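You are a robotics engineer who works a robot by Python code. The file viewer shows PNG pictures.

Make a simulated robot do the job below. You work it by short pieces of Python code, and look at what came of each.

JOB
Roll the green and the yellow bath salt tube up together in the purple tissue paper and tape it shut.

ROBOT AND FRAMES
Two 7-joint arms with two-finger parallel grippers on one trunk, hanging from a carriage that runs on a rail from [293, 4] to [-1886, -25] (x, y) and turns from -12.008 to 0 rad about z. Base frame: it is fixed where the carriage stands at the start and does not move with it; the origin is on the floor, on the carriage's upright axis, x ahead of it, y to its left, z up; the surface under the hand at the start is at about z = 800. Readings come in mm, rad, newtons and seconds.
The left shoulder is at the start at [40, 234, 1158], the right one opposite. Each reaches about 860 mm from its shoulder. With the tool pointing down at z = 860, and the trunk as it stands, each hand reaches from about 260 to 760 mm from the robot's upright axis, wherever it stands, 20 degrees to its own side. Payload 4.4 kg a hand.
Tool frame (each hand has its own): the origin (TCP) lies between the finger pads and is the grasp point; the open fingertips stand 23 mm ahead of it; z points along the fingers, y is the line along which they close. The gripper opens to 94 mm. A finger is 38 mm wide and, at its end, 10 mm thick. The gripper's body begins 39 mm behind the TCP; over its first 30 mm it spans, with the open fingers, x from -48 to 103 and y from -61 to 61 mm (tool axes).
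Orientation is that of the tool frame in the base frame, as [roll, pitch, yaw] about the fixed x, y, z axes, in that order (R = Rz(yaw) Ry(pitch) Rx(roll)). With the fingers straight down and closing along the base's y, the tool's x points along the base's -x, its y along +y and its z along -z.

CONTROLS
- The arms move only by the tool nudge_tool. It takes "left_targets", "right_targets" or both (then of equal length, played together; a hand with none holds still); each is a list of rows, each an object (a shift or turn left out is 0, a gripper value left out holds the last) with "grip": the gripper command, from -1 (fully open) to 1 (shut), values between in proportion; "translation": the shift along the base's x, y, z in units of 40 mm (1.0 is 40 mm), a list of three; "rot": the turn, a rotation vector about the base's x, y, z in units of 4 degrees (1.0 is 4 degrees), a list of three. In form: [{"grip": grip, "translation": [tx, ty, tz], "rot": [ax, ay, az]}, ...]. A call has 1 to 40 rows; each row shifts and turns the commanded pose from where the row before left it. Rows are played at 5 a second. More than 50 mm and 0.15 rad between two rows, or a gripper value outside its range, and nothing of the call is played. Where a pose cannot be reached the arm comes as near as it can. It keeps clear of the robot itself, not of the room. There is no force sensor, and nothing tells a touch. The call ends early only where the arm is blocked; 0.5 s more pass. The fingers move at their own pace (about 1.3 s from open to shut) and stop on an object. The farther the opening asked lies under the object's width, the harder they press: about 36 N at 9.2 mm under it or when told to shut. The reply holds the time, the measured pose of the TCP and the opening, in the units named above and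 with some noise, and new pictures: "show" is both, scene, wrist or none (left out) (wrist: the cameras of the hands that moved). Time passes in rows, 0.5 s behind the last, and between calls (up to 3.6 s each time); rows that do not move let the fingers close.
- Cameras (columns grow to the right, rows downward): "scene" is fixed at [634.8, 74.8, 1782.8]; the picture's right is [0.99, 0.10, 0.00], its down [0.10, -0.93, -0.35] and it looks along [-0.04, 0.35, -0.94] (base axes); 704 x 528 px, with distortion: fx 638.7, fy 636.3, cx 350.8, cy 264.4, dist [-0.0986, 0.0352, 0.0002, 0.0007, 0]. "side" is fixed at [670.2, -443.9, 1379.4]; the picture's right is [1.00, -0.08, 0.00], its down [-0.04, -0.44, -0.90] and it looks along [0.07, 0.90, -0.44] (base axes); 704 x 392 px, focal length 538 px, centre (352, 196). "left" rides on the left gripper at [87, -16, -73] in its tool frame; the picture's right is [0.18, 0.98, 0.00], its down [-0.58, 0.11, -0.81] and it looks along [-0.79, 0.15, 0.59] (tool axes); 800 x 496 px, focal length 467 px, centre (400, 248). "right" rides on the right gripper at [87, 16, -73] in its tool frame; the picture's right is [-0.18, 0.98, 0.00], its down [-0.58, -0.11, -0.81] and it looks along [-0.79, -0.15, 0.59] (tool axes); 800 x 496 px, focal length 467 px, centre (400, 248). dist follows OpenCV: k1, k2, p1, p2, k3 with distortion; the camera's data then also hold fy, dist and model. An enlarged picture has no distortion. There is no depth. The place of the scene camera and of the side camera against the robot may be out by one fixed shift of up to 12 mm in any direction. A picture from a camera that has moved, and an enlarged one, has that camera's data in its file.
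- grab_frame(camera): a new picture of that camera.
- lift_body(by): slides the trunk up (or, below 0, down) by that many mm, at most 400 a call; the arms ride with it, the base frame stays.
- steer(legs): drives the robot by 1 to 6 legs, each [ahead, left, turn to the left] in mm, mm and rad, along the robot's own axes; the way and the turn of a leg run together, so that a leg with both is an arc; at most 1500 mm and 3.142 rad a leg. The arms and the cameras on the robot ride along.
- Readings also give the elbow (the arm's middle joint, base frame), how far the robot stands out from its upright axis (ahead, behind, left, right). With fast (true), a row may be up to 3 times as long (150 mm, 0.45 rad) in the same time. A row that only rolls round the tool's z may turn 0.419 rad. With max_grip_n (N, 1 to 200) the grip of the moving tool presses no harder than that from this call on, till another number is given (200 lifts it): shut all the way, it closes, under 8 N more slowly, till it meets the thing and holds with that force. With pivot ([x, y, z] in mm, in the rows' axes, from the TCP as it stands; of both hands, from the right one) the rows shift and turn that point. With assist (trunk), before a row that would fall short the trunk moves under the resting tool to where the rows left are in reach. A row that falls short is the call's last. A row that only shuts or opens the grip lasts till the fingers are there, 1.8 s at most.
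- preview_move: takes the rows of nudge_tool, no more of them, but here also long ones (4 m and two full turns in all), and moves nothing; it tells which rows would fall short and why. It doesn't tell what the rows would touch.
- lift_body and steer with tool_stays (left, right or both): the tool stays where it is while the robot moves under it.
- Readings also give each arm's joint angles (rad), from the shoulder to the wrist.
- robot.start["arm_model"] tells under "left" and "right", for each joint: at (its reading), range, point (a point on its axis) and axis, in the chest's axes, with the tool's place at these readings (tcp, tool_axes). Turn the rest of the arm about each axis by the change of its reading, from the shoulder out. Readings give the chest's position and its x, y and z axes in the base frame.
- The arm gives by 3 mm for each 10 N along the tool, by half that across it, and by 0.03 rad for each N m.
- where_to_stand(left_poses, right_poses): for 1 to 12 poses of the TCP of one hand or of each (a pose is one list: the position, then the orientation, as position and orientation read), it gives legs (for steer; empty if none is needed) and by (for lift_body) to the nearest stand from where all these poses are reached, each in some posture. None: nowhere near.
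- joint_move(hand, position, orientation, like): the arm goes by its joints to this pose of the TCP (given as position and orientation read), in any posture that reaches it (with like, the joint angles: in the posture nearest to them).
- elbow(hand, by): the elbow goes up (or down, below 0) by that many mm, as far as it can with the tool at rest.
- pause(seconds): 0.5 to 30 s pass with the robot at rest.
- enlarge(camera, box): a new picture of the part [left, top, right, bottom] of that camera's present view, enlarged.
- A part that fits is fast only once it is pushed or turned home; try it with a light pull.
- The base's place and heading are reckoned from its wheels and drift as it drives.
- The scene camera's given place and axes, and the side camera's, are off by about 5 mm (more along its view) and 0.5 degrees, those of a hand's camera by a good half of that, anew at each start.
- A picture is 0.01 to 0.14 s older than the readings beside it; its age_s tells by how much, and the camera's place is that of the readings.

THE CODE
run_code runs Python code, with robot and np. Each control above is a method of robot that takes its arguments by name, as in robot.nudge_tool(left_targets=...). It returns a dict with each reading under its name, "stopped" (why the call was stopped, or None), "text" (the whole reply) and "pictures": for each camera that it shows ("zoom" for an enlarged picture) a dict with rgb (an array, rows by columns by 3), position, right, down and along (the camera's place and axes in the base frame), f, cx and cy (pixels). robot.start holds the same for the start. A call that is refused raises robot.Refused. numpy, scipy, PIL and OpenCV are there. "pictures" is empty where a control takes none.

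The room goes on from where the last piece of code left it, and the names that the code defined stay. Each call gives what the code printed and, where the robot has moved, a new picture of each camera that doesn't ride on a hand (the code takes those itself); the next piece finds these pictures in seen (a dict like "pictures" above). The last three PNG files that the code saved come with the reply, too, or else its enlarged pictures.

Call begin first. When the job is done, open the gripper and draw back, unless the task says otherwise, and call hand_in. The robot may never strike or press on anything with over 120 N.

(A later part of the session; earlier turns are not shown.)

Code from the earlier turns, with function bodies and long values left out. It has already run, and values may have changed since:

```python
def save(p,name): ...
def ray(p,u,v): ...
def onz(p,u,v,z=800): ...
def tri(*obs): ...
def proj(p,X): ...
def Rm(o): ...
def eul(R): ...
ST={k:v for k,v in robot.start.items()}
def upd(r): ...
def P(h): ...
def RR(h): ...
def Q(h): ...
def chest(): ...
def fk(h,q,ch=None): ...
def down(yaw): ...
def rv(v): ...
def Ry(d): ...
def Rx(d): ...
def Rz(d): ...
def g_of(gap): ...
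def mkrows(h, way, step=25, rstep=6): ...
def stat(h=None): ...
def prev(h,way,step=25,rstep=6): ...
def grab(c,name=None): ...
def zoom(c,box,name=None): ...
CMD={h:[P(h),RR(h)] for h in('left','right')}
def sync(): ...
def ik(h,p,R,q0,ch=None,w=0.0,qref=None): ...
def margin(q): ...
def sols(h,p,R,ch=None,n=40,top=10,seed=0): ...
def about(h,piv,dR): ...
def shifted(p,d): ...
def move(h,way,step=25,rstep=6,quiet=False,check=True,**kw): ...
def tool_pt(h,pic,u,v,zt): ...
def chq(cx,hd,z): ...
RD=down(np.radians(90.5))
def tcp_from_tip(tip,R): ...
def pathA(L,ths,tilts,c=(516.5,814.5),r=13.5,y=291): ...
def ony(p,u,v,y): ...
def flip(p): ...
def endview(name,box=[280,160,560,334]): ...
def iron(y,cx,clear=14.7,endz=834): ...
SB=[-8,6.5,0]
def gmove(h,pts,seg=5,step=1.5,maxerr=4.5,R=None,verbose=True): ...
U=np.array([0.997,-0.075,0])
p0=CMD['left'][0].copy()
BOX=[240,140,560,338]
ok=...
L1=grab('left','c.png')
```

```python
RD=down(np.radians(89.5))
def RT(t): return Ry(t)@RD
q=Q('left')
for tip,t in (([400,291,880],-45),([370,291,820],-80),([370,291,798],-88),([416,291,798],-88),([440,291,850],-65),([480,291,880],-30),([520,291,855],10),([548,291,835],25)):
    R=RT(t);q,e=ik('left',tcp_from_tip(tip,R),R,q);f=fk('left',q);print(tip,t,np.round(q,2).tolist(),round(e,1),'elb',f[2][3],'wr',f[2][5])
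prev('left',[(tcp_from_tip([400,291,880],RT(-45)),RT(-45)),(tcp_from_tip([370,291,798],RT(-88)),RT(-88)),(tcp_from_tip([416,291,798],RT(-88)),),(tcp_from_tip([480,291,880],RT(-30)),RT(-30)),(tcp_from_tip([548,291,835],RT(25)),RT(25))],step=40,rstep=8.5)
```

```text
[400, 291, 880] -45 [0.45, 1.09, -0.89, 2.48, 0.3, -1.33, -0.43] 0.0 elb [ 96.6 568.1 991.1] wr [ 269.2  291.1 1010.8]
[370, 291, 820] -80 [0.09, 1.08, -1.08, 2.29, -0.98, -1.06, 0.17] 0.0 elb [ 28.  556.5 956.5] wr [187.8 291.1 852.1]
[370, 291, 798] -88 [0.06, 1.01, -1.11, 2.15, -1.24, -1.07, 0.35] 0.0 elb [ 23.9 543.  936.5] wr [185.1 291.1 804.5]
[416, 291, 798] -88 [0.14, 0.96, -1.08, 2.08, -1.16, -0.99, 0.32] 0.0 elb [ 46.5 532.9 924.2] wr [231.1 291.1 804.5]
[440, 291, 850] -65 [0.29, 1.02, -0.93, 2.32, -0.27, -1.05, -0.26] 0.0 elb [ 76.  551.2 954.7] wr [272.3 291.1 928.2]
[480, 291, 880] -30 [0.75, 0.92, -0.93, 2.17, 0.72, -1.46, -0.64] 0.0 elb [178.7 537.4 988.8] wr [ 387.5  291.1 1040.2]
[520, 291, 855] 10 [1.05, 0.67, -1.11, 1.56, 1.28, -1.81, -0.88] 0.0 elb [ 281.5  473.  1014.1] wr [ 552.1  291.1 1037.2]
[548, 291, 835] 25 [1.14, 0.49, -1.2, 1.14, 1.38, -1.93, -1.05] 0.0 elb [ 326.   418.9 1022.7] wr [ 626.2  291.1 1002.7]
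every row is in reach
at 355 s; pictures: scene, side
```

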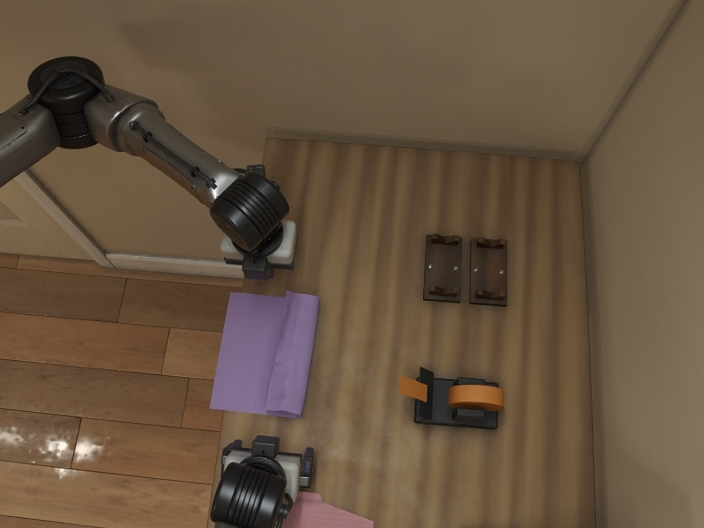

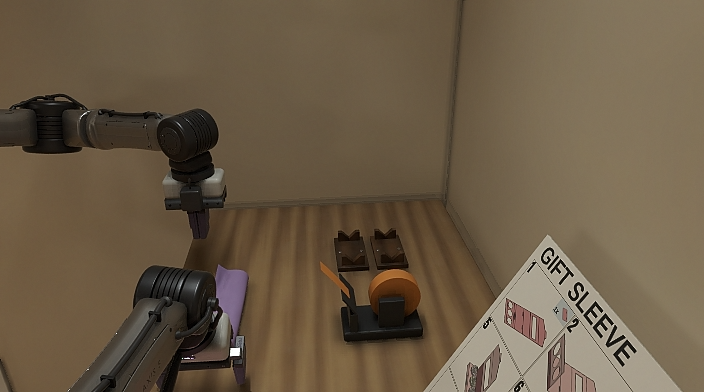

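```python
CMD['left'][0]=P('left')
move('left',[([470,291,895],RD,g_of(26))],step=20)
r=upd(robot.elbow(hand='left',by=-40));stat('left')
for tip,t in (([440,291,862],-35),([405,291,840],-62),([375,291,815],-82),([372,291,798],-88)):
    move('left',[(tcp_from_tip(tip,RT(t)),RT(t))],step=15,rstep=5)
    assert ST['left_elbow'][1]<578
L1=grab('left','a.png')
```

```text
left p [470.2 288.9 896.8] err [ 0.2 -2.1  1.8] rerr [ 0.   0.3 -0.2] gap 25.7 q [1.0, 0.83, -1.09, 1.9, 1.23, -1.72, -0.72] elb [237.6, 515.6, 1022.0]
left p [470.1 288.5 896.8] err [ 0.1 -2.5  1.8] rerr [-0.3  0.4 -0.3] gap 25.7 q [0.83, 0.75, -0.85, 1.89, 1.12, -1.87, -0.79] elb [228.9, 494.7, 977.9]
left p [427.3 288.3 881.5] err [ 0.5 -2.7  0.7] rerr [-0.2 -0.2 -0.1] gap 25.7 q [0.57, 0.98, -0.87, 2.3, 0.56, -1.4, -0.59] elb [134.8, 545.1, 973.7]
left p [385.7 289.9 853. ] err [ 1.  -1.1  2.2] rerr [ 0.   0.3 -0.2] gap 25.7 q [0.19, 1.05, -0.88, 2.39, -0.25, -1.08, -0.29] elb [51.2, 553.2, 958.6]
left p [353.2 290.2 820.2] err [ 1.  -0.8  2. ] rerr [ 0.2  0.1 -0.3] gap 25.7 q [-0.11, 0.98, -0.82, 2.26, -1.02, -0.92, 0.1] elb [-6.9, 533.3, 927.7]
left p [350.3 290.6 800.4] err [ 1.3 -0.4  1.6] rerr [ 0.2  0.  -0.3] gap 25.7 q [-0.15, 0.93, -0.82, 2.15, -1.26, -0.9, 0.28] elb [-16.1, 523.5, 912.2]
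at 363 s; pictures: scene, side, a.png
```

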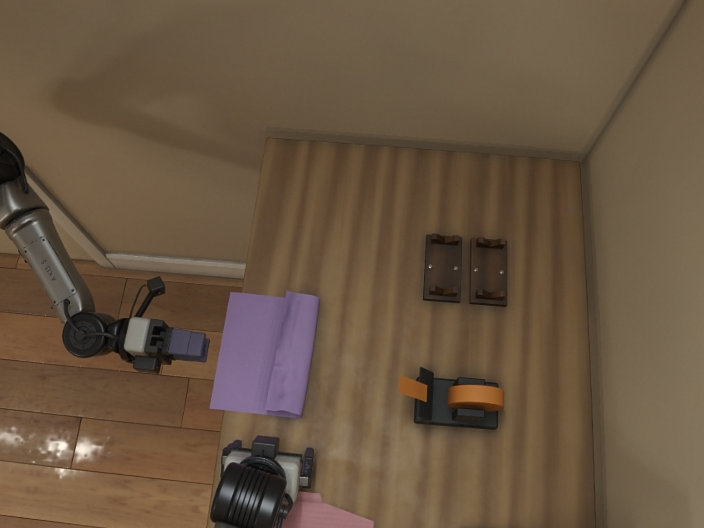

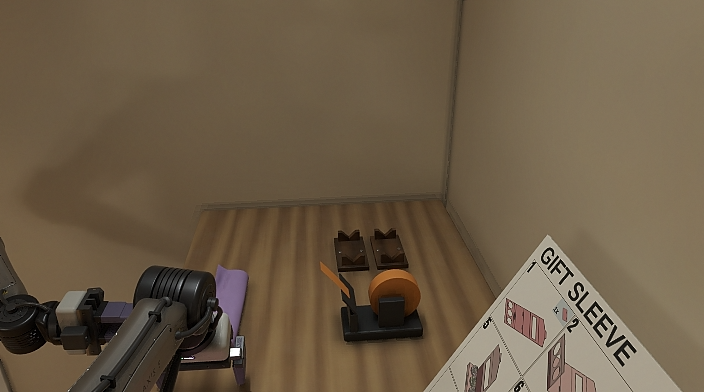

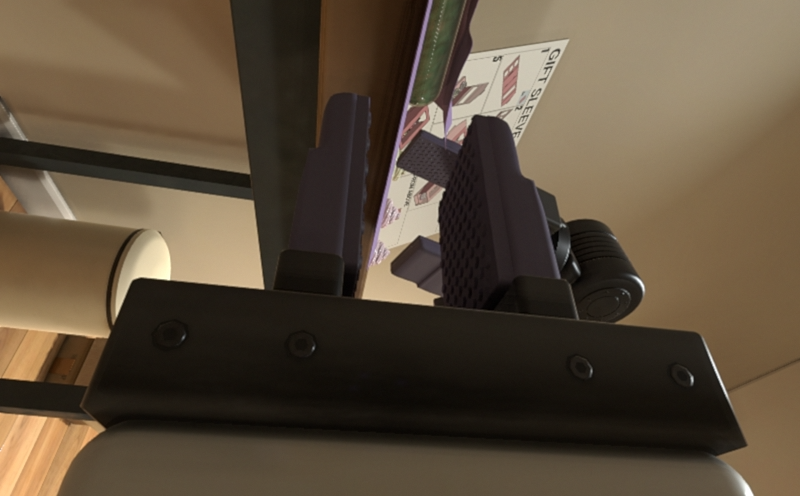

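```python
def onx(p,u,v,x):
    o,dv=ray(p,u,v);return o+dv*(x-o[0])/dv[0]
print(onx(L1,427,0,397),onx(L1,370,263,397))
CMD['left'][0]=P('left')
R88=RT(-88)
move('left',[(tcp_from_tip([400,291,798],R88),R88)],step=6)
gmove('left',[tcp_from_tip([414.5,291,798],R88)],seg=5,step=2.5)
L1=grab('left','a.png')
Za=zoom('scene',[170,300,270,390],'b.png')
```

```text
[397.  321.2 800.5] [397.  202.1 800.5]
left p [377.5 289.3 799.2] err [ 0.5 -1.7  0.4] rerr [ 0.2  0.  -0.2] gap 25.7 q [-0.09, 0.89, -0.81, 2.1, -1.22, -0.85, 0.25] elb [-2.7, 514.1, 901.0]
   [381.5 289.9 798.1] [-0.3 -1.1 -0.7]
   [386.8 291.1 798.6] [ 0.1  0.1 -0.2]
   [390.9 291.1 798.4] [-0.6  0.1 -0.4]
at 367 s; pictures: scene, side, a.png, b.png
```

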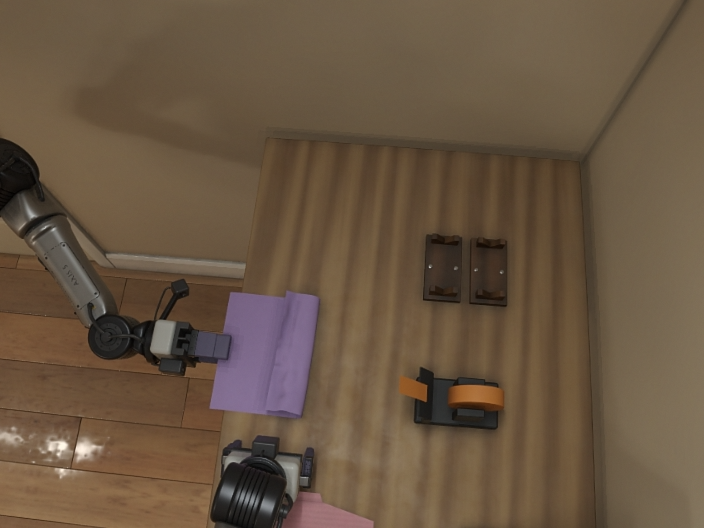

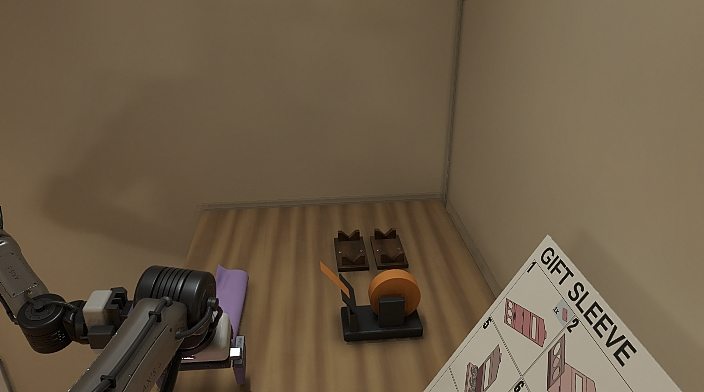

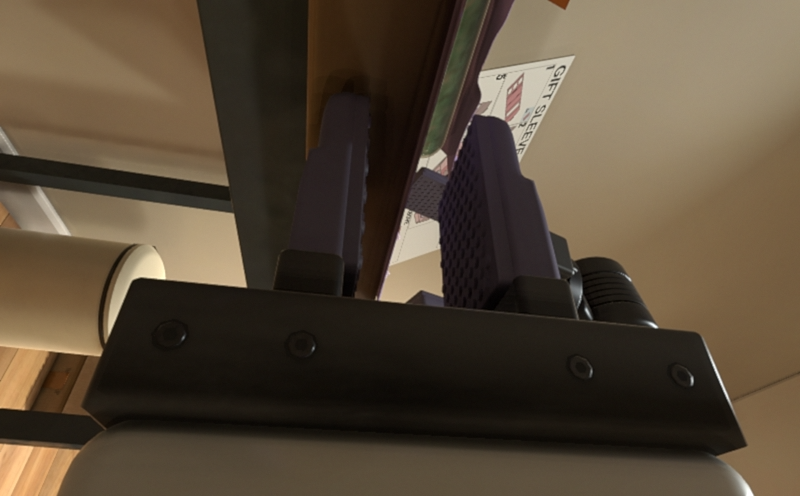

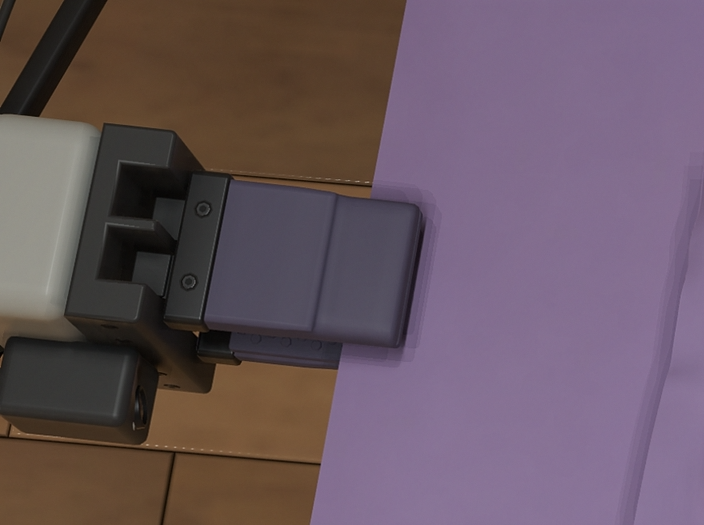

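```python
move('left',[(tcp_from_tip([414.5,291,800],R88),)],step=2)
move('left',[(None,None,1)],max_grip_n=20);upd(robot.pause(seconds=1.2));stat('left')
def W(lst,y=291): return [(tcp_from_tip([x,y,z],RT(t)),RT(t)) for x,z,t in lst]
move('left',W([(416,808,-85),(420,820,-75),(428,836,-62)]),step=5,rstep=3)
E0=endview('a.png',[280,140,600,338])
move('left',W([(445,858,-42),(468,871,-20)]),step=5,rstep=3)
E1=endview('b.png',[280,140,600,338])
L1=grab('left');save(flip(L1),'c.png')
```

```text
left p [390.9 289.9 799.9] err [-0.6 -1.1 -0.9] rerr [ 0.2  0.1 -0.1] gap 25.7 q [-0.06, 0.88, -0.8, 2.09, -1.18, -0.83, 0.23] elb [3.9, 510.8, 897.4]
left p [390.3 289.8 800.7] err [-1.2 -1.2 -0.1] rerr [ 0.  -0.2 -0.3] gap 1.9 q [-0.06, 0.88, -0.8, 2.09, -1.18, -0.83, 0.24] elb [3.9, 510.8, 897.4]
left p [390.3 289.8 800.7] err [-1.2 -1.2 -0.1] rerr [ 0.  -0.2 -0.3] gap 1.9 q [-0.06, 0.88, -0.8, 2.09, -1.19, -0.83, 0.24] elb [3.9, 510.8, 897.4]
left p [407.3 290.1 848.9] err [-0.4 -0.9  2.1] rerr [ 0.2  0.1 -0.1] gap 1.9 q [0.22, 1.01, -0.87, 2.33, -0.22, -1.05, -0.32] elb [61.7, 546.6, 947.2]
left p [459.  290.6 892.8] err [-1.1 -0.4  0.2] rerr [-0.1 -0.1 -0.4] gap 1.9 q [0.74, 0.87, -0.87, 2.12, 0.87, -1.6, -0.71] elb [186.2, 528.5, 976.6]
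at 377 s; pictures: scene, side, a.png, b.png, c.png
```

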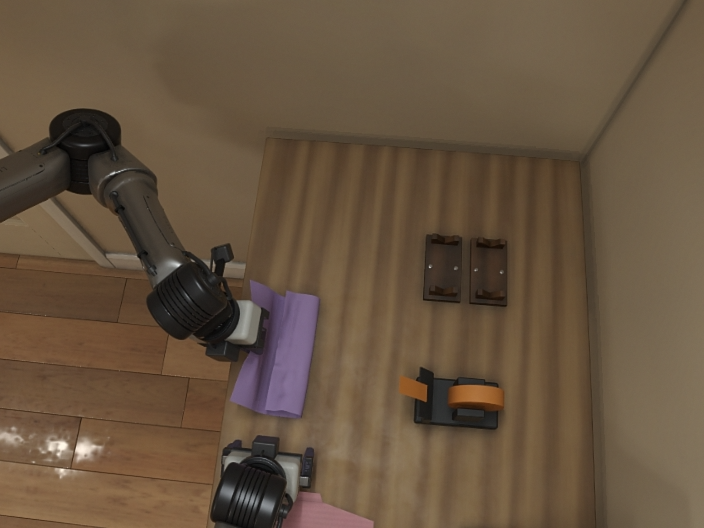

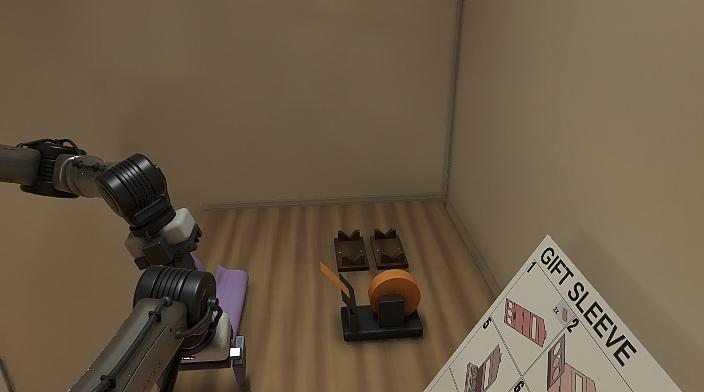

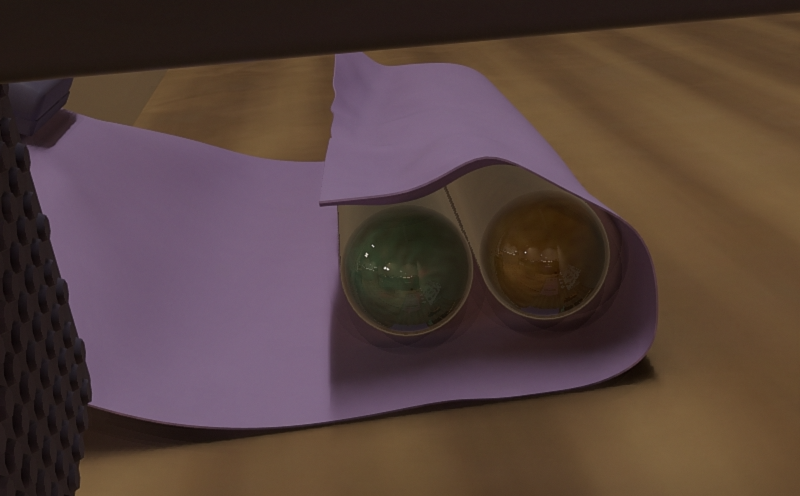

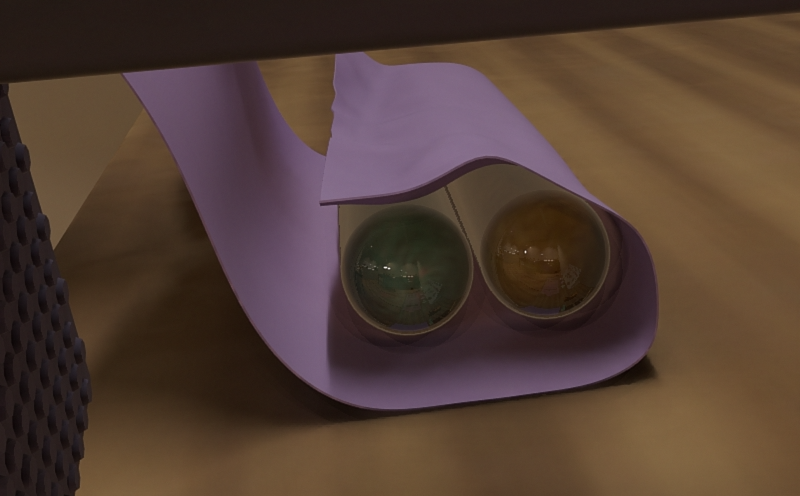

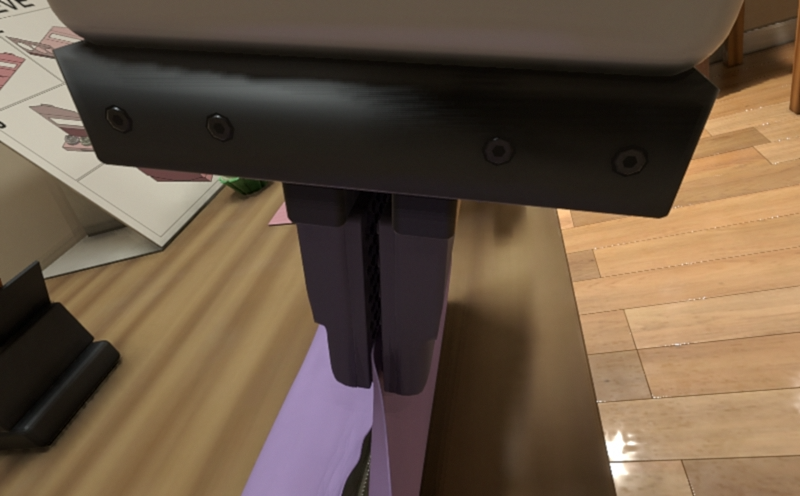

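```python
r=upd(robot.elbow(hand='left',by=50));stat('left')
move('left',W([(481,868,-2),(493,862,14)]),step=4,rstep=3)
E0=endview('a.png',[280,140,600,338])
move('left',W([(504,856,26),(513,850,34)]),step=3,rstep=3)
E1=endview('b.png',[280,140,600,338])
L1=grab('left');save(flip(L1),'c.png')
```

```text
left p [458.5 290.1 893.1] err [-1.6 -0.9  0.5] rerr [ 0.1  0.2 -0.3] gap 1.9 q [0.98, 0.96, -1.19, 2.12, 0.94, -1.45, -0.59] elb [199.5, 545.2, 1033.5]
left p [497.7 290.8 884.5] err [-0.9 -0.2  0.2] rerr [-0.1  0.  -0.4] gap 1.9 q [1.11, 0.72, -1.21, 1.62, 1.4, -1.81, -0.82] elb [275.2, 486.6, 1034.9]
left p [524.4 289.7 869.9] err [-1.5 -1.3  0.8] rerr [-0.6  0.2 -0.1] gap 1.9 q [1.34, 0.55, -1.6, 1.2, 1.77, -1.86, -1.0] elb [335.5, 438.1, 1078.5]
at 385 s; pictures: scene, side, a.png, b.png, c.png
```

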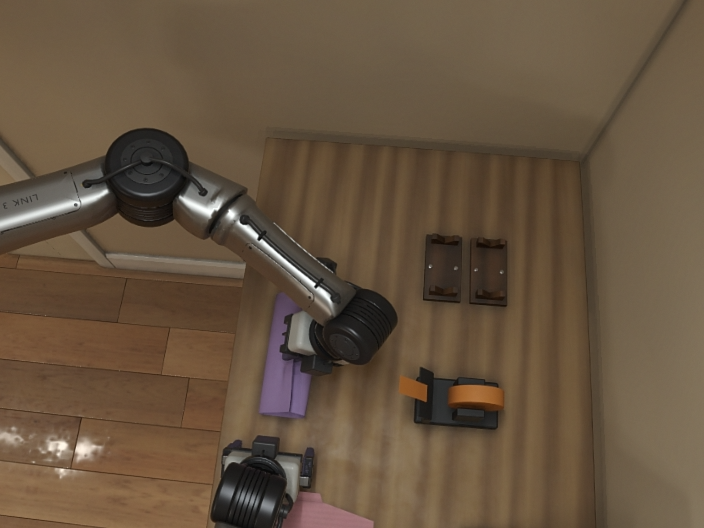

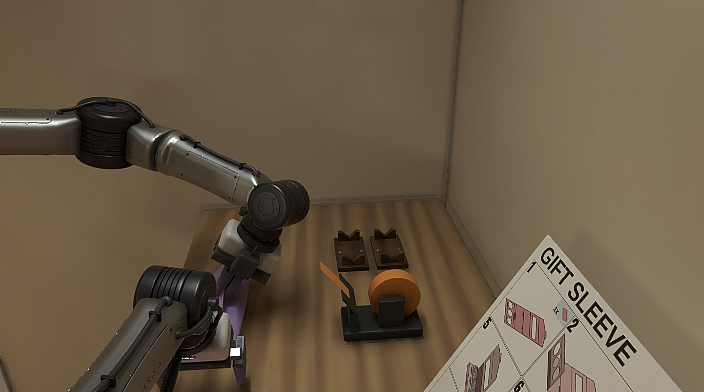

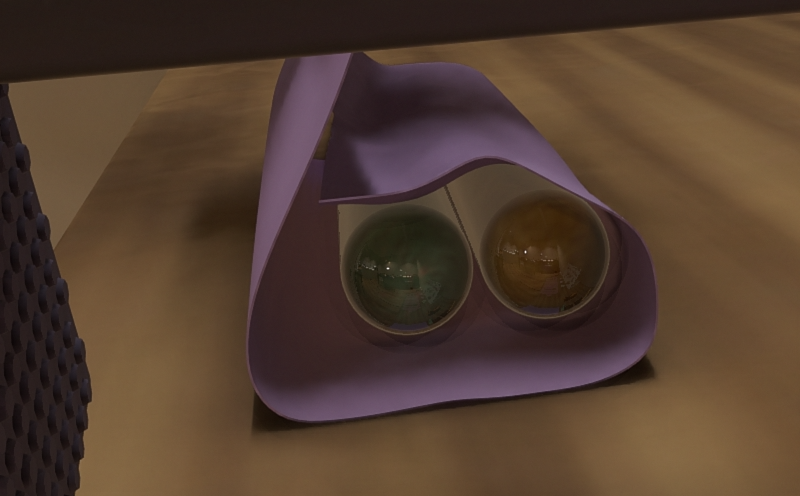

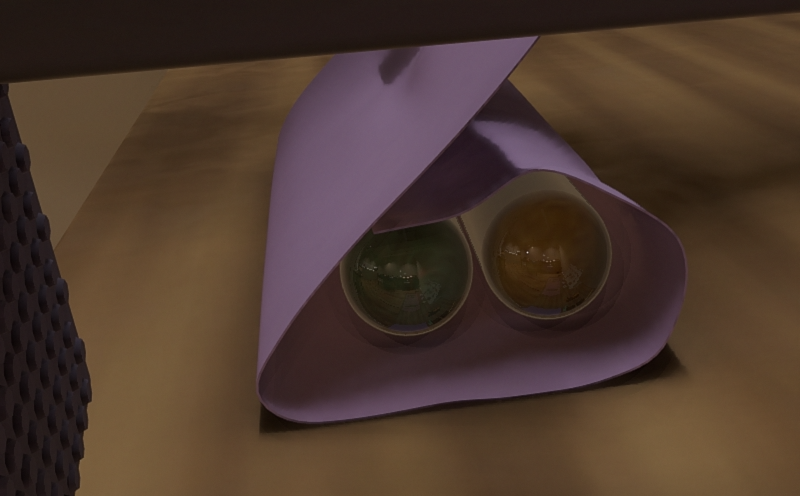

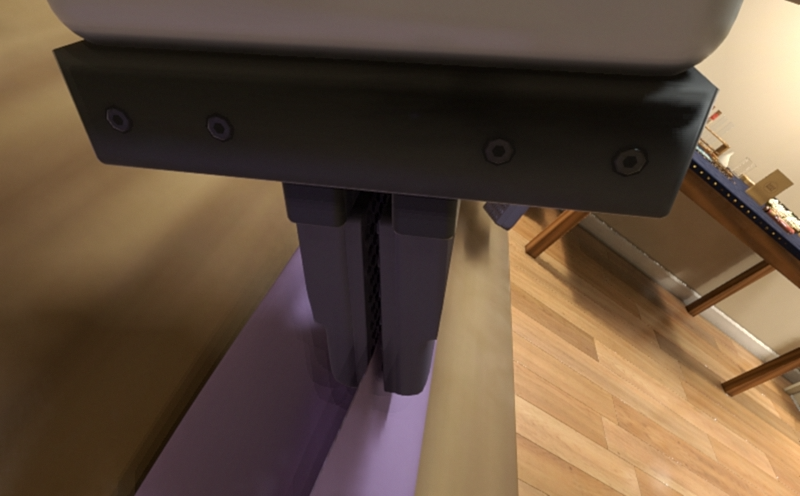

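```python
def invB(w,L=90,c=(504,814.5),r=13.5):
    t=np.radians(w);f=L-r*t
    return c[0]-r*np.sin(t)-f*np.cos(t),c[1]-r*np.cos(t)+f*np.sin(t)
move('left',W([(498,859,20),(484,868,2),(478,876,-8)]),step=4,rstep=3)
move('left',W([invB(82,89)+(-8,)]),step=1.5)
E0=endview('a.png',[280,140,600,338])
move('left',W([invB(92,91)+(2,)]),step=2,rstep=2)
E1=endview('b.png',[280,140,600,338])
L1=grab('left');save(flip(L1),'c.png')
```

```text
left p [476.  290.4 898.1] err [ 1.2 -0.6 -0.7] rerr [-0.   0.4 -0.3] gap 1.9 q [1.34, 0.92, -1.56, 1.96, 1.26, -1.38, -0.61] elb [243.4, 537.8, 1102.3]
left p [477.5 290.7 906. ] err [-0.2 -0.3  1.6] rerr [-0.1  0.  -0.2] gap 1.9 q [1.37, 0.92, -1.58, 1.96, 1.28, -1.38, -0.61] elb [244.0, 537.4, 1103.9]
left p [493.2 289.  907.6] err [-0.5 -2.   0.4] rerr [-0.  -0.1 -0.3] gap 1.9 q [1.39, 0.84, -1.57, 1.8, 1.45, -1.49, -0.71] elb [266.2, 516.4, 1105.6]
at 392 s; pictures: scene, side, a.png, b.png, c.png
```

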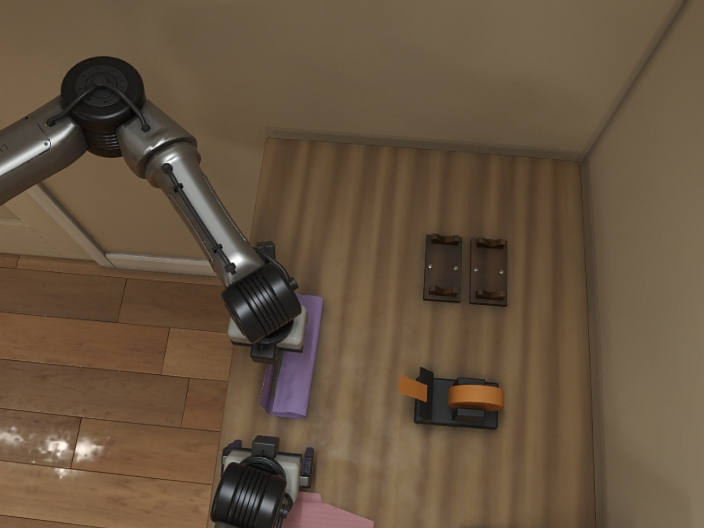

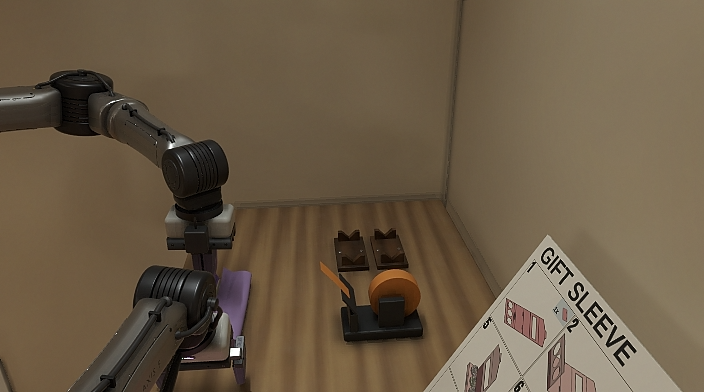

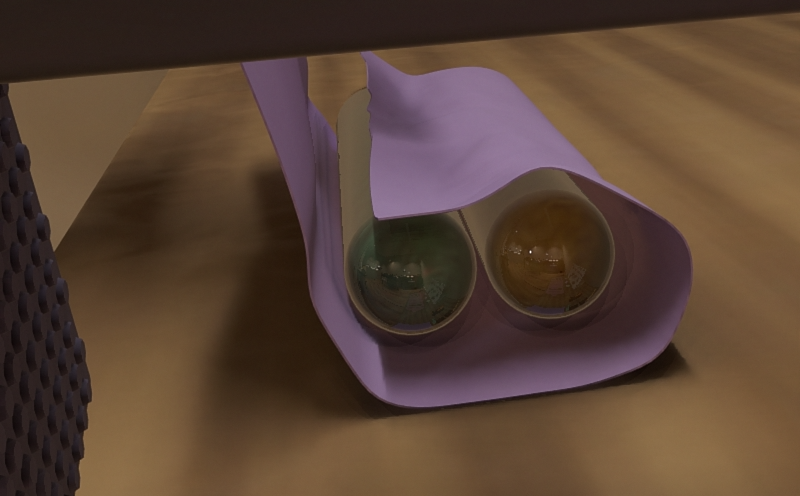

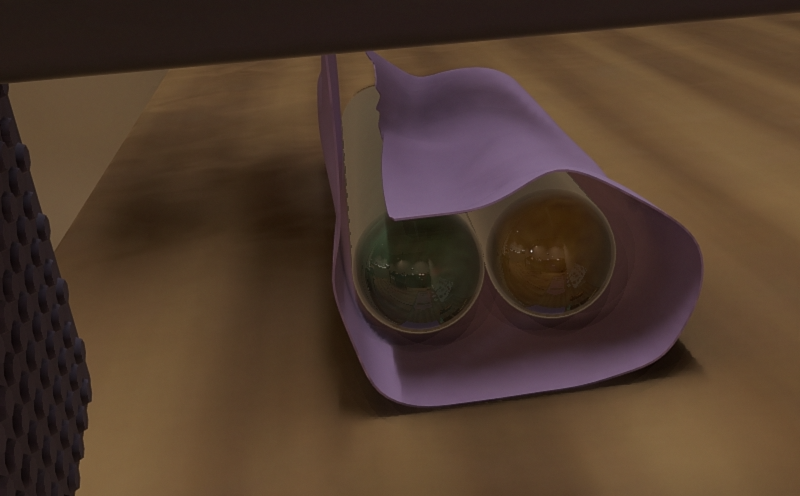

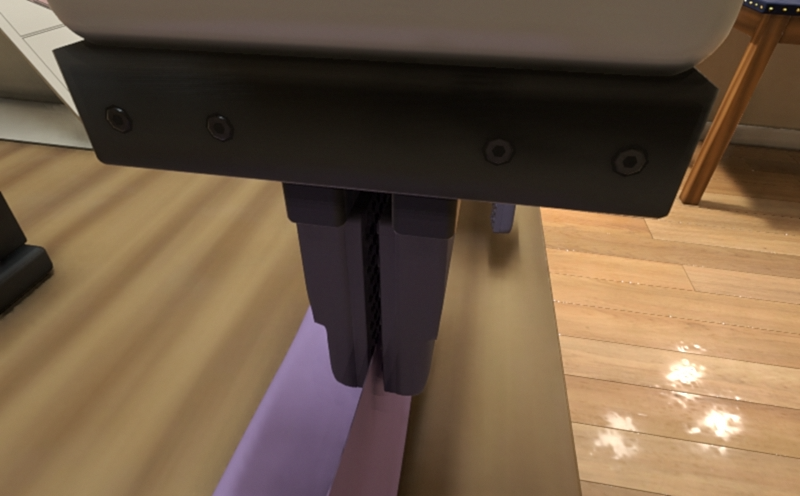

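```python
move('left',W([invB(100,94,(508,814.5))+(8,)]),step=1.5,rstep=1.5)
E0=endview('a.png',[280,140,600,338])
move('left',W([invB(108,97,(511,814.5))+(15,)]),step=1.5,rstep=1.5)
E1=endview('b.png',[280,140,600,338])
print(onz(E1,440,268,814.5))
```

```text
left p [509.6 289.5 907. ] err [-0.5 -1.5 -2. ] rerr [-0.4 -0.1 -0.2] gap 1.9 q [1.39, 0.78, -1.56, 1.66, 1.54, -1.56, -0.79] elb [284.9, 500.9, 1104.4]
left p [528.6 290.3 907.7] err [ 2.4 -0.7 -1.2] rerr [-0.3  0.3 -0.2] gap 1.9 q [1.4, 0.69, -1.56, 1.49, 1.62, -1.66, -0.87] elb [303.6, 481.6, 1105.3]
[510.2 228.  814.5]
at 398 s; pictures: scene, side, a.png, b.png
```

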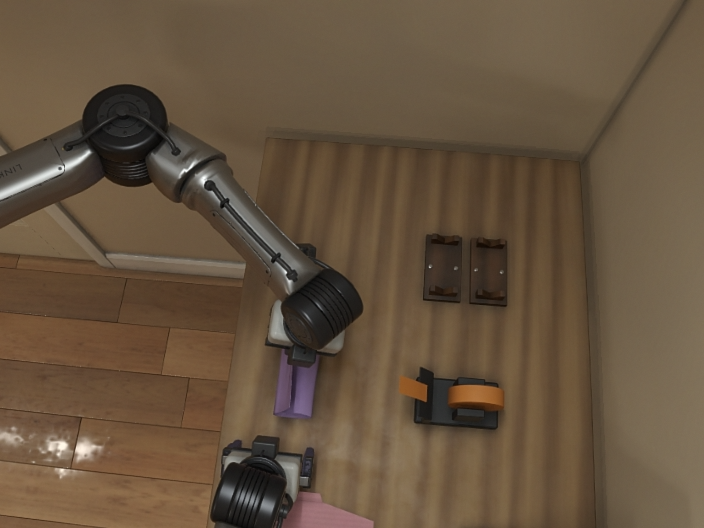

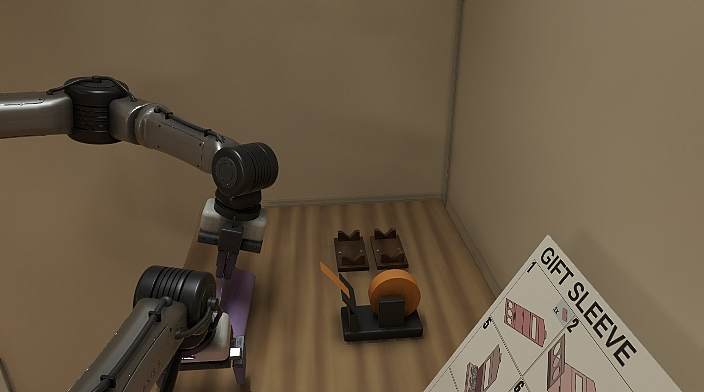

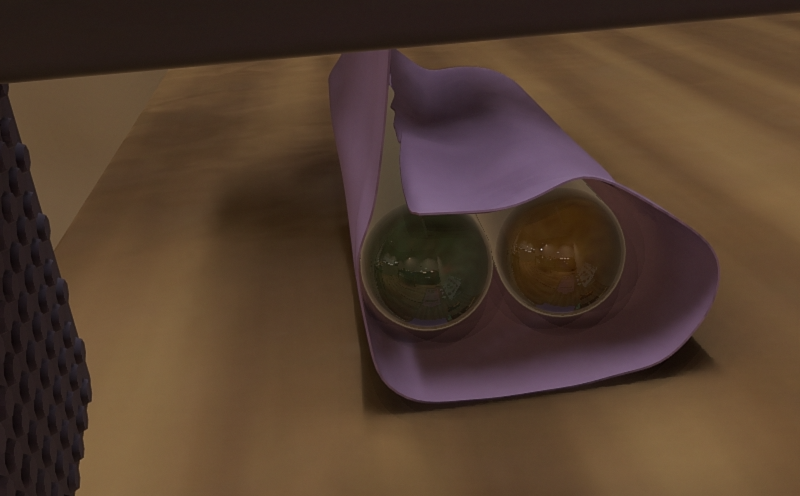

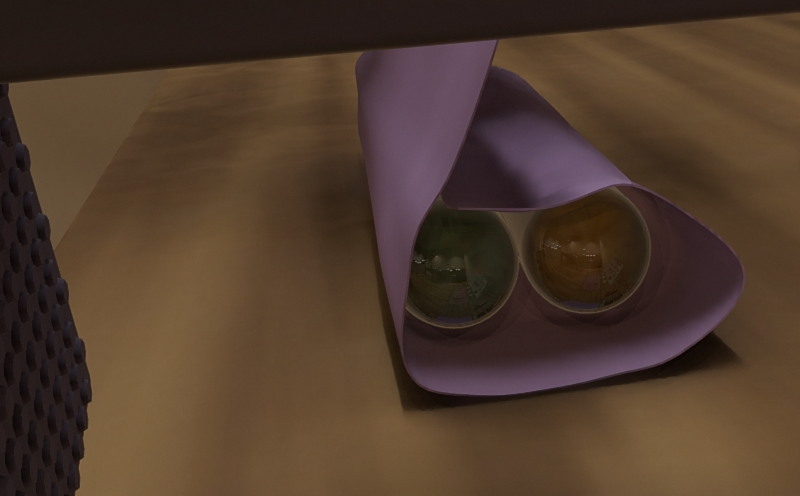

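```python
print('tubes',onz(E1,455,266,814.5),onz(E1,587,250,814.5),'bulge',ony(E1,744,280,197))
tip=P('left')+23*RR('left')[:,2];print(tip)
C=(513,814.5)
for L in (92,94,96): print(L,invB(108,L,C))
move('left',W([invB(120,94,C)+(26,),invB(135,93,C)+(32,)]),step=3,rstep=2)
E0=endview('a.png',[260,140,580,338])
move('left',W([invB(150,92,C)+(33,)]),step=3,rstep=2)
E1=endview('b.png',[260,140,580,338])
L1=grab('left');save(flip(L1),'c.png')
```

```text
tubes [513.1 228.1 814.5] [538.6 228.1 814.5] bulge [558.  197.  816.1]
[522.5 290.2 885.5]
92 (np.float64(520.7267758056724), np.float64(881.9674883888093))
94 (np.float64(521.3448097944223), np.float64(883.8696014213997))
96 (np.float64(521.9628437831723), np.float64(885.77171445399))
left p [558.8 290.7 886.4] err [-0.1 -0.3 -0.4] rerr [-0.4  0.   0.1] gap 1.9 q [1.37, 0.48, -1.59, 1.05, 1.74, -1.88, -1.08] elb [347.3, 413.0, 1085.7]
left p [568.2 289.4 873.1] err [ 0.4 -1.6 -0.7] rerr [-0.5  0.   0. ] gap 1.9 q [1.35, 0.43, -1.59, 0.94, 1.72, -1.88, -1.14] elb [354.0, 397.0, 1079.0]
at 403 s; pictures: scene, side, a.png, b.png, c.png
```

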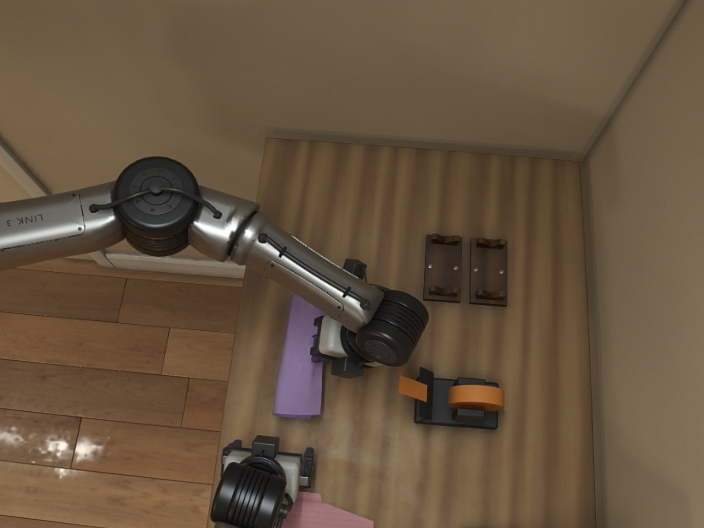

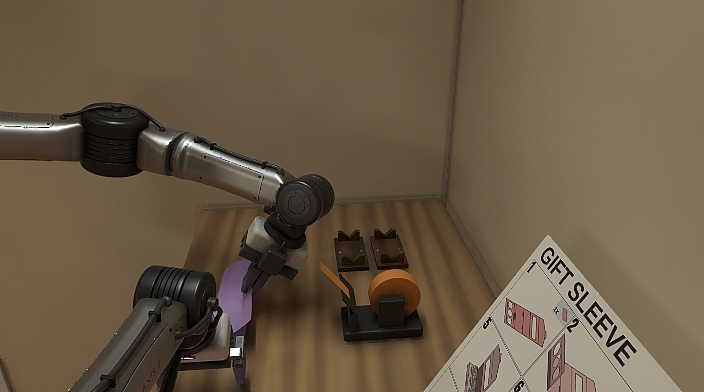

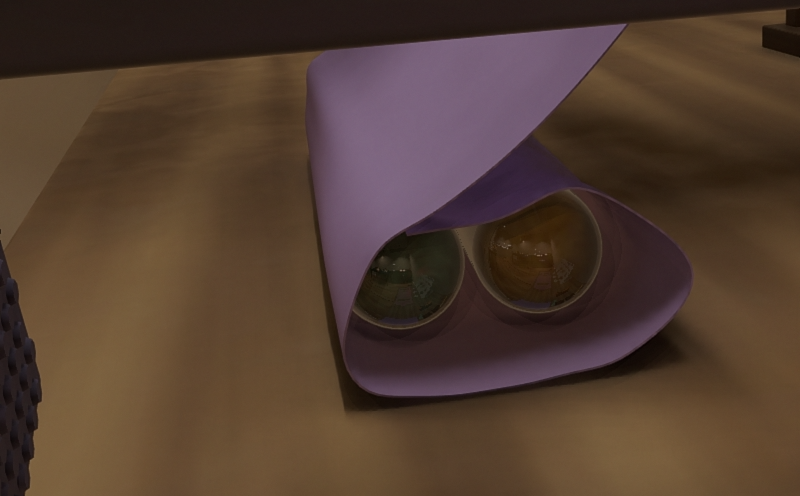

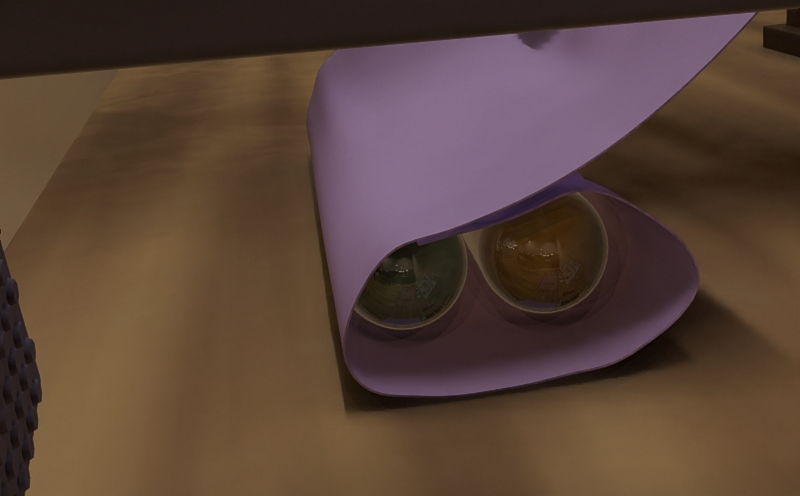

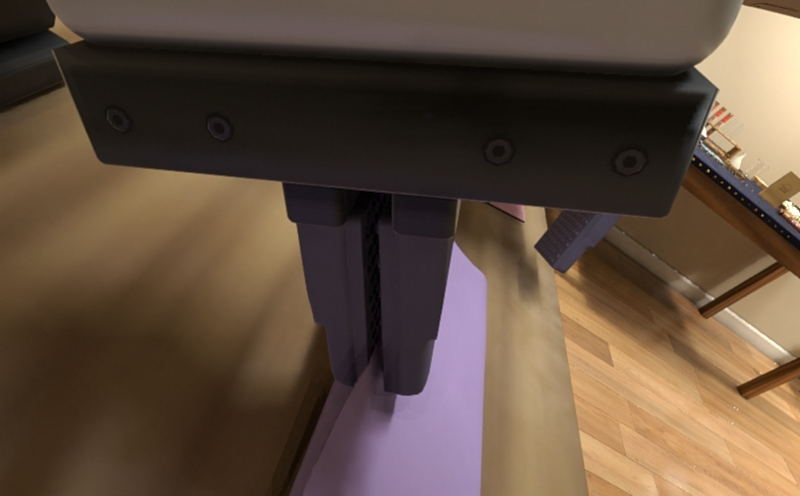

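```python
move('left',W([invB(160,91,C)+(29,),invB(168,90,C)+(26,)]),step=2.5,rstep=1.5)
E0=endview('a.png',[260,140,580,338])
move('left',[(None,None,g_of(14))]);robot.pause(seconds=0.8)
p=CMD['left'][0]
move('left',[(p+[10,0,10],),(p+[14,0,35],RT(10))],step=3,rstep=3);robot.pause(seconds=1)
E1=endview('b.png',[260,140,580,338])
move('left',[([530,420,930],RD)],step=15)
Za=zoom('scene',[220,280,370,440],'c.png')
```

```text
left p [568.6 291.1 857.2] err [-1.   0.1 -1.7] rerr [-0.2  0.4 -0.1] gap 1.9 q [1.35, 0.48, -1.62, 1.04, 1.7, -1.75, -1.1] elb [350.1, 410.5, 1080.9]
left p [568.9 290.9 857.3] err [-0.7 -0.1 -1.6] rerr [-0.3  0.4 -0.1] gap 13.7 q [1.35, 0.48, -1.62, 1.04, 1.7, -1.75, -1.1] elb [350.1, 410.5, 1080.9]
left p [583.2 290.7 893.7] err [-0.4 -0.3 -0.2] rerr [-0.3  0.2 -0.2] gap 13.7 q [1.4, 0.59, -1.58, 1.28, 1.57, -1.58, -0.98] elb [329.1, 451.1, 1097.9]
left p [529.5 419.2 928.2] err [-0.5 -0.8 -1.8] rerr [-0.2  0.4 -0.2] gap 13.7 q [1.42, 0.96, -1.54, 1.56, 1.49, -1.48, -1.08] elb [233.8, 545.9, 1124.5]
at 413 s; pictures: scene, side, a.png, b.png, c.png
```

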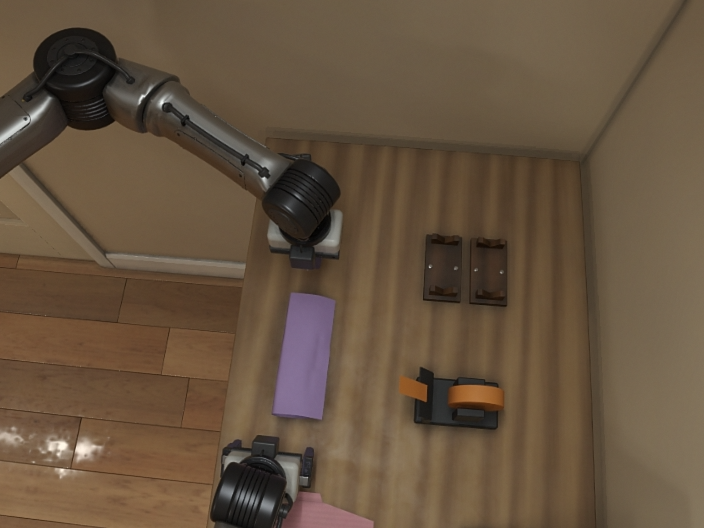

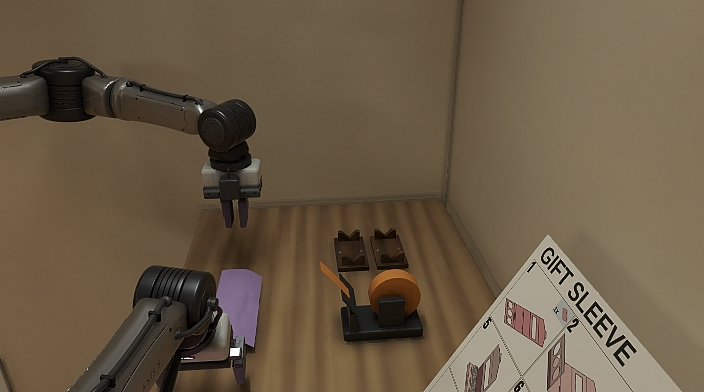

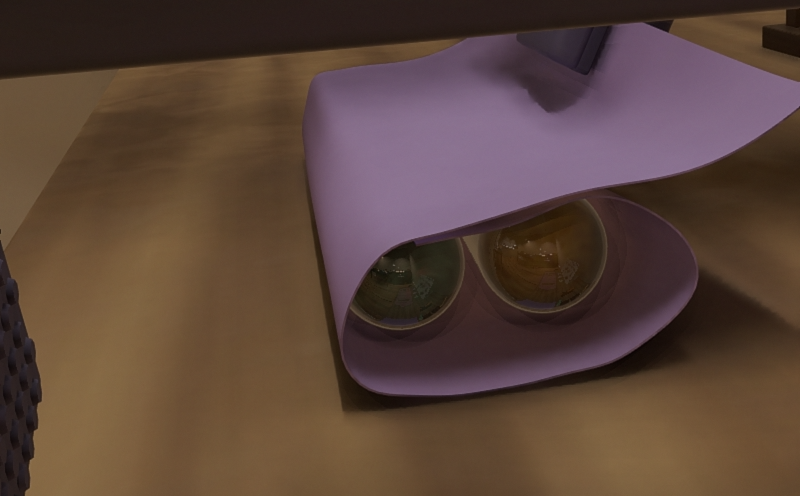

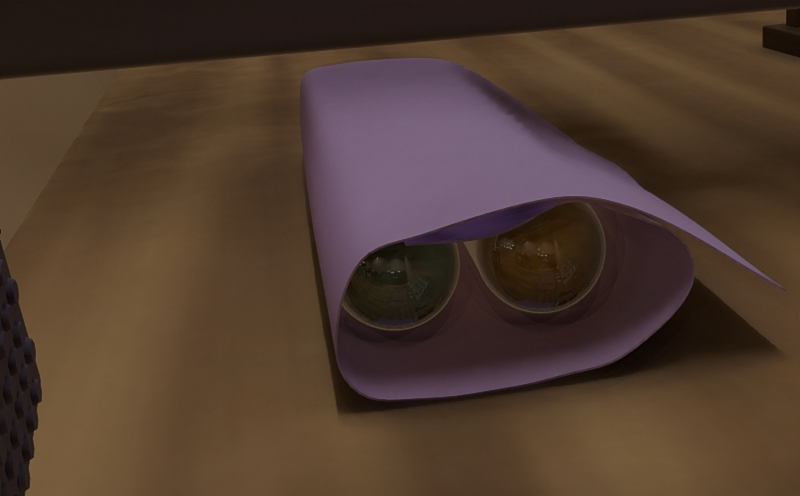

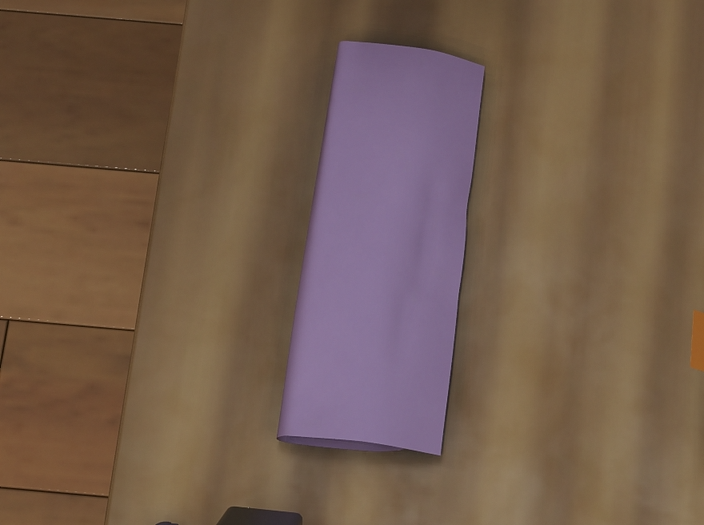

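```python
Zc=shifted(Za,SB)
a=onz(Zc,340,42,818);b=onz(Zc,278,437,818);c=onz(Zc,485,66,815);d_=onz(Zc,441,455,815)
print(a,b,np.degrees(np.arctan2(*(a-b)[[1,0]])),c,d_,np.degrees(np.arctan2(*(c-d_)[[1,0]])))
move('left',[([535,470,870],Rx(-18)@RD,-1)],step=15);robot.pause(seconds=1)
F2=flip(zoom('left',[280,130,560,304]));save(F2,'a.png')
```

```text
[499.3 386.7 818. ] [496.8 194.6 818. ] 89.25796809386581 [571.5 382.6 815. ] [572.1 194.5 815. ] 90.18128126193608
left p [535.1 469.6 868.4] err [ 0.1 -0.4 -1.6] rerr [-0.   0.  -0.4] gap 93.9 q [1.26, 0.99, -1.46, 1.27, 1.77, -1.32, -1.46] elb [216.5, 552.8, 1090.8]
at 415 s; pictures: scene, side, a.png
```

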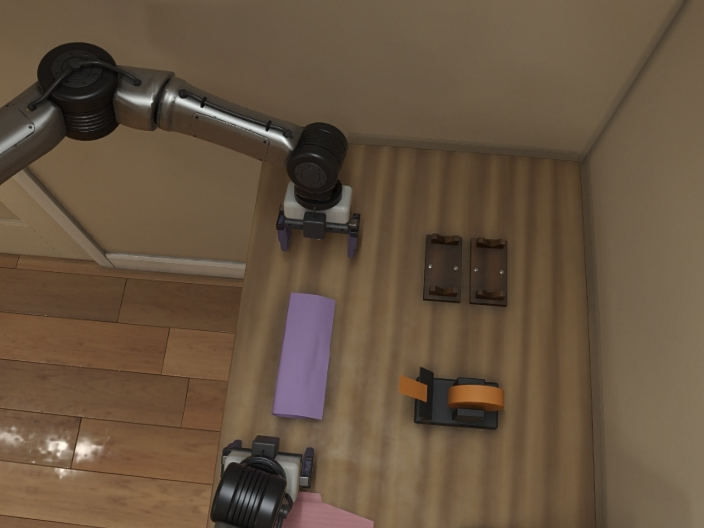

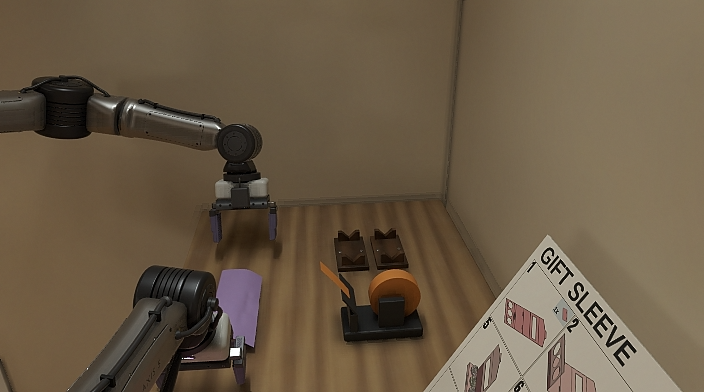

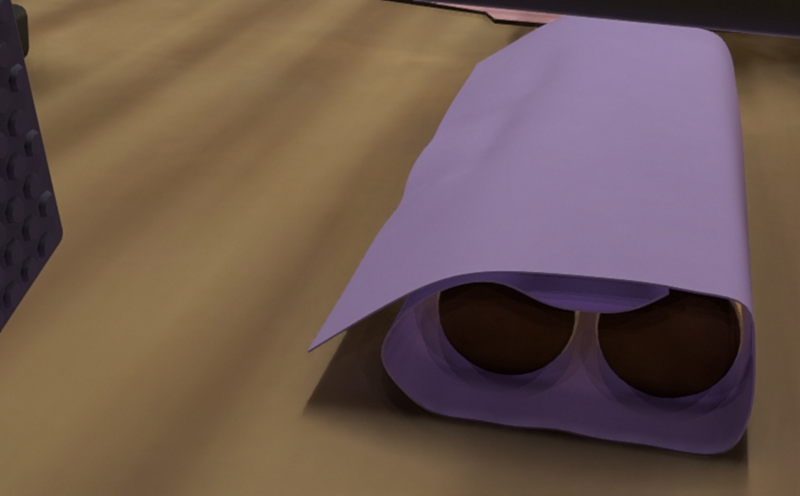

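```python
print(onz(F2,509,313,814.5),onz(F2,668,333,814.5))
RX=down(np.radians(179.5))
move('left',[([540,400,920],RD,1),([553,291,890],RX)],step=15,rstep=7);robot.pause(seconds=1)
move('left',[([553,291,864],)],step=6)
CMD['left'][0]=P('left');move('left',[([553,291,860],)],step=2)
gmove('left',[[553,291,850.5]],seg=2,maxerr=3.2)
BOX2=[270,140,590,338]
E0=endview('a.png',BOX2)
```

```text
[539.5 370.1 814.5] [512.8 370.6 814.5]
left p [552.2 288.3 887.9] err [-0.8 -2.7 -2.1] rerr [-0.1 -0.1 -0.1] gap 0.0 q [1.36, 0.73, -1.55, 1.57, 1.41, -1.45, 0.75] elb [294.5, 490.6, 1094.2]
left p [552.5 288.7 863. ] err [-0.5 -2.3 -1. ] rerr [-0.1 -0.2 -0.3] gap 0.0 q [1.32, 0.71, -1.56, 1.54, 1.38, -1.41, 0.73] elb [296.1, 481.9, 1081.6]
left p [553.8 291.6 858.7] err [ 0.8  0.6 -1.3] rerr [-0.1 -0.2 -0.3] gap 0.0 q [1.31, 0.71, -1.56, 1.53, 1.38, -1.4, 0.72] elb [292.5, 485.7, 1081.1]
   [553.9 292.6 857.9] [ 0.9  1.6 -0.2]
   [553.  292.1 856. ] [ 0.   1.1 -0.2]
   [553.3 292.8 854.5] [0.3 1.8 0.2]
   [553.8 291.4 853.3] [0.8 0.4 0.9]
   [554.2 291.4 851.3] [1.2 0.4 0.8]
at 426 s; pictures: scene, side, a.png
```

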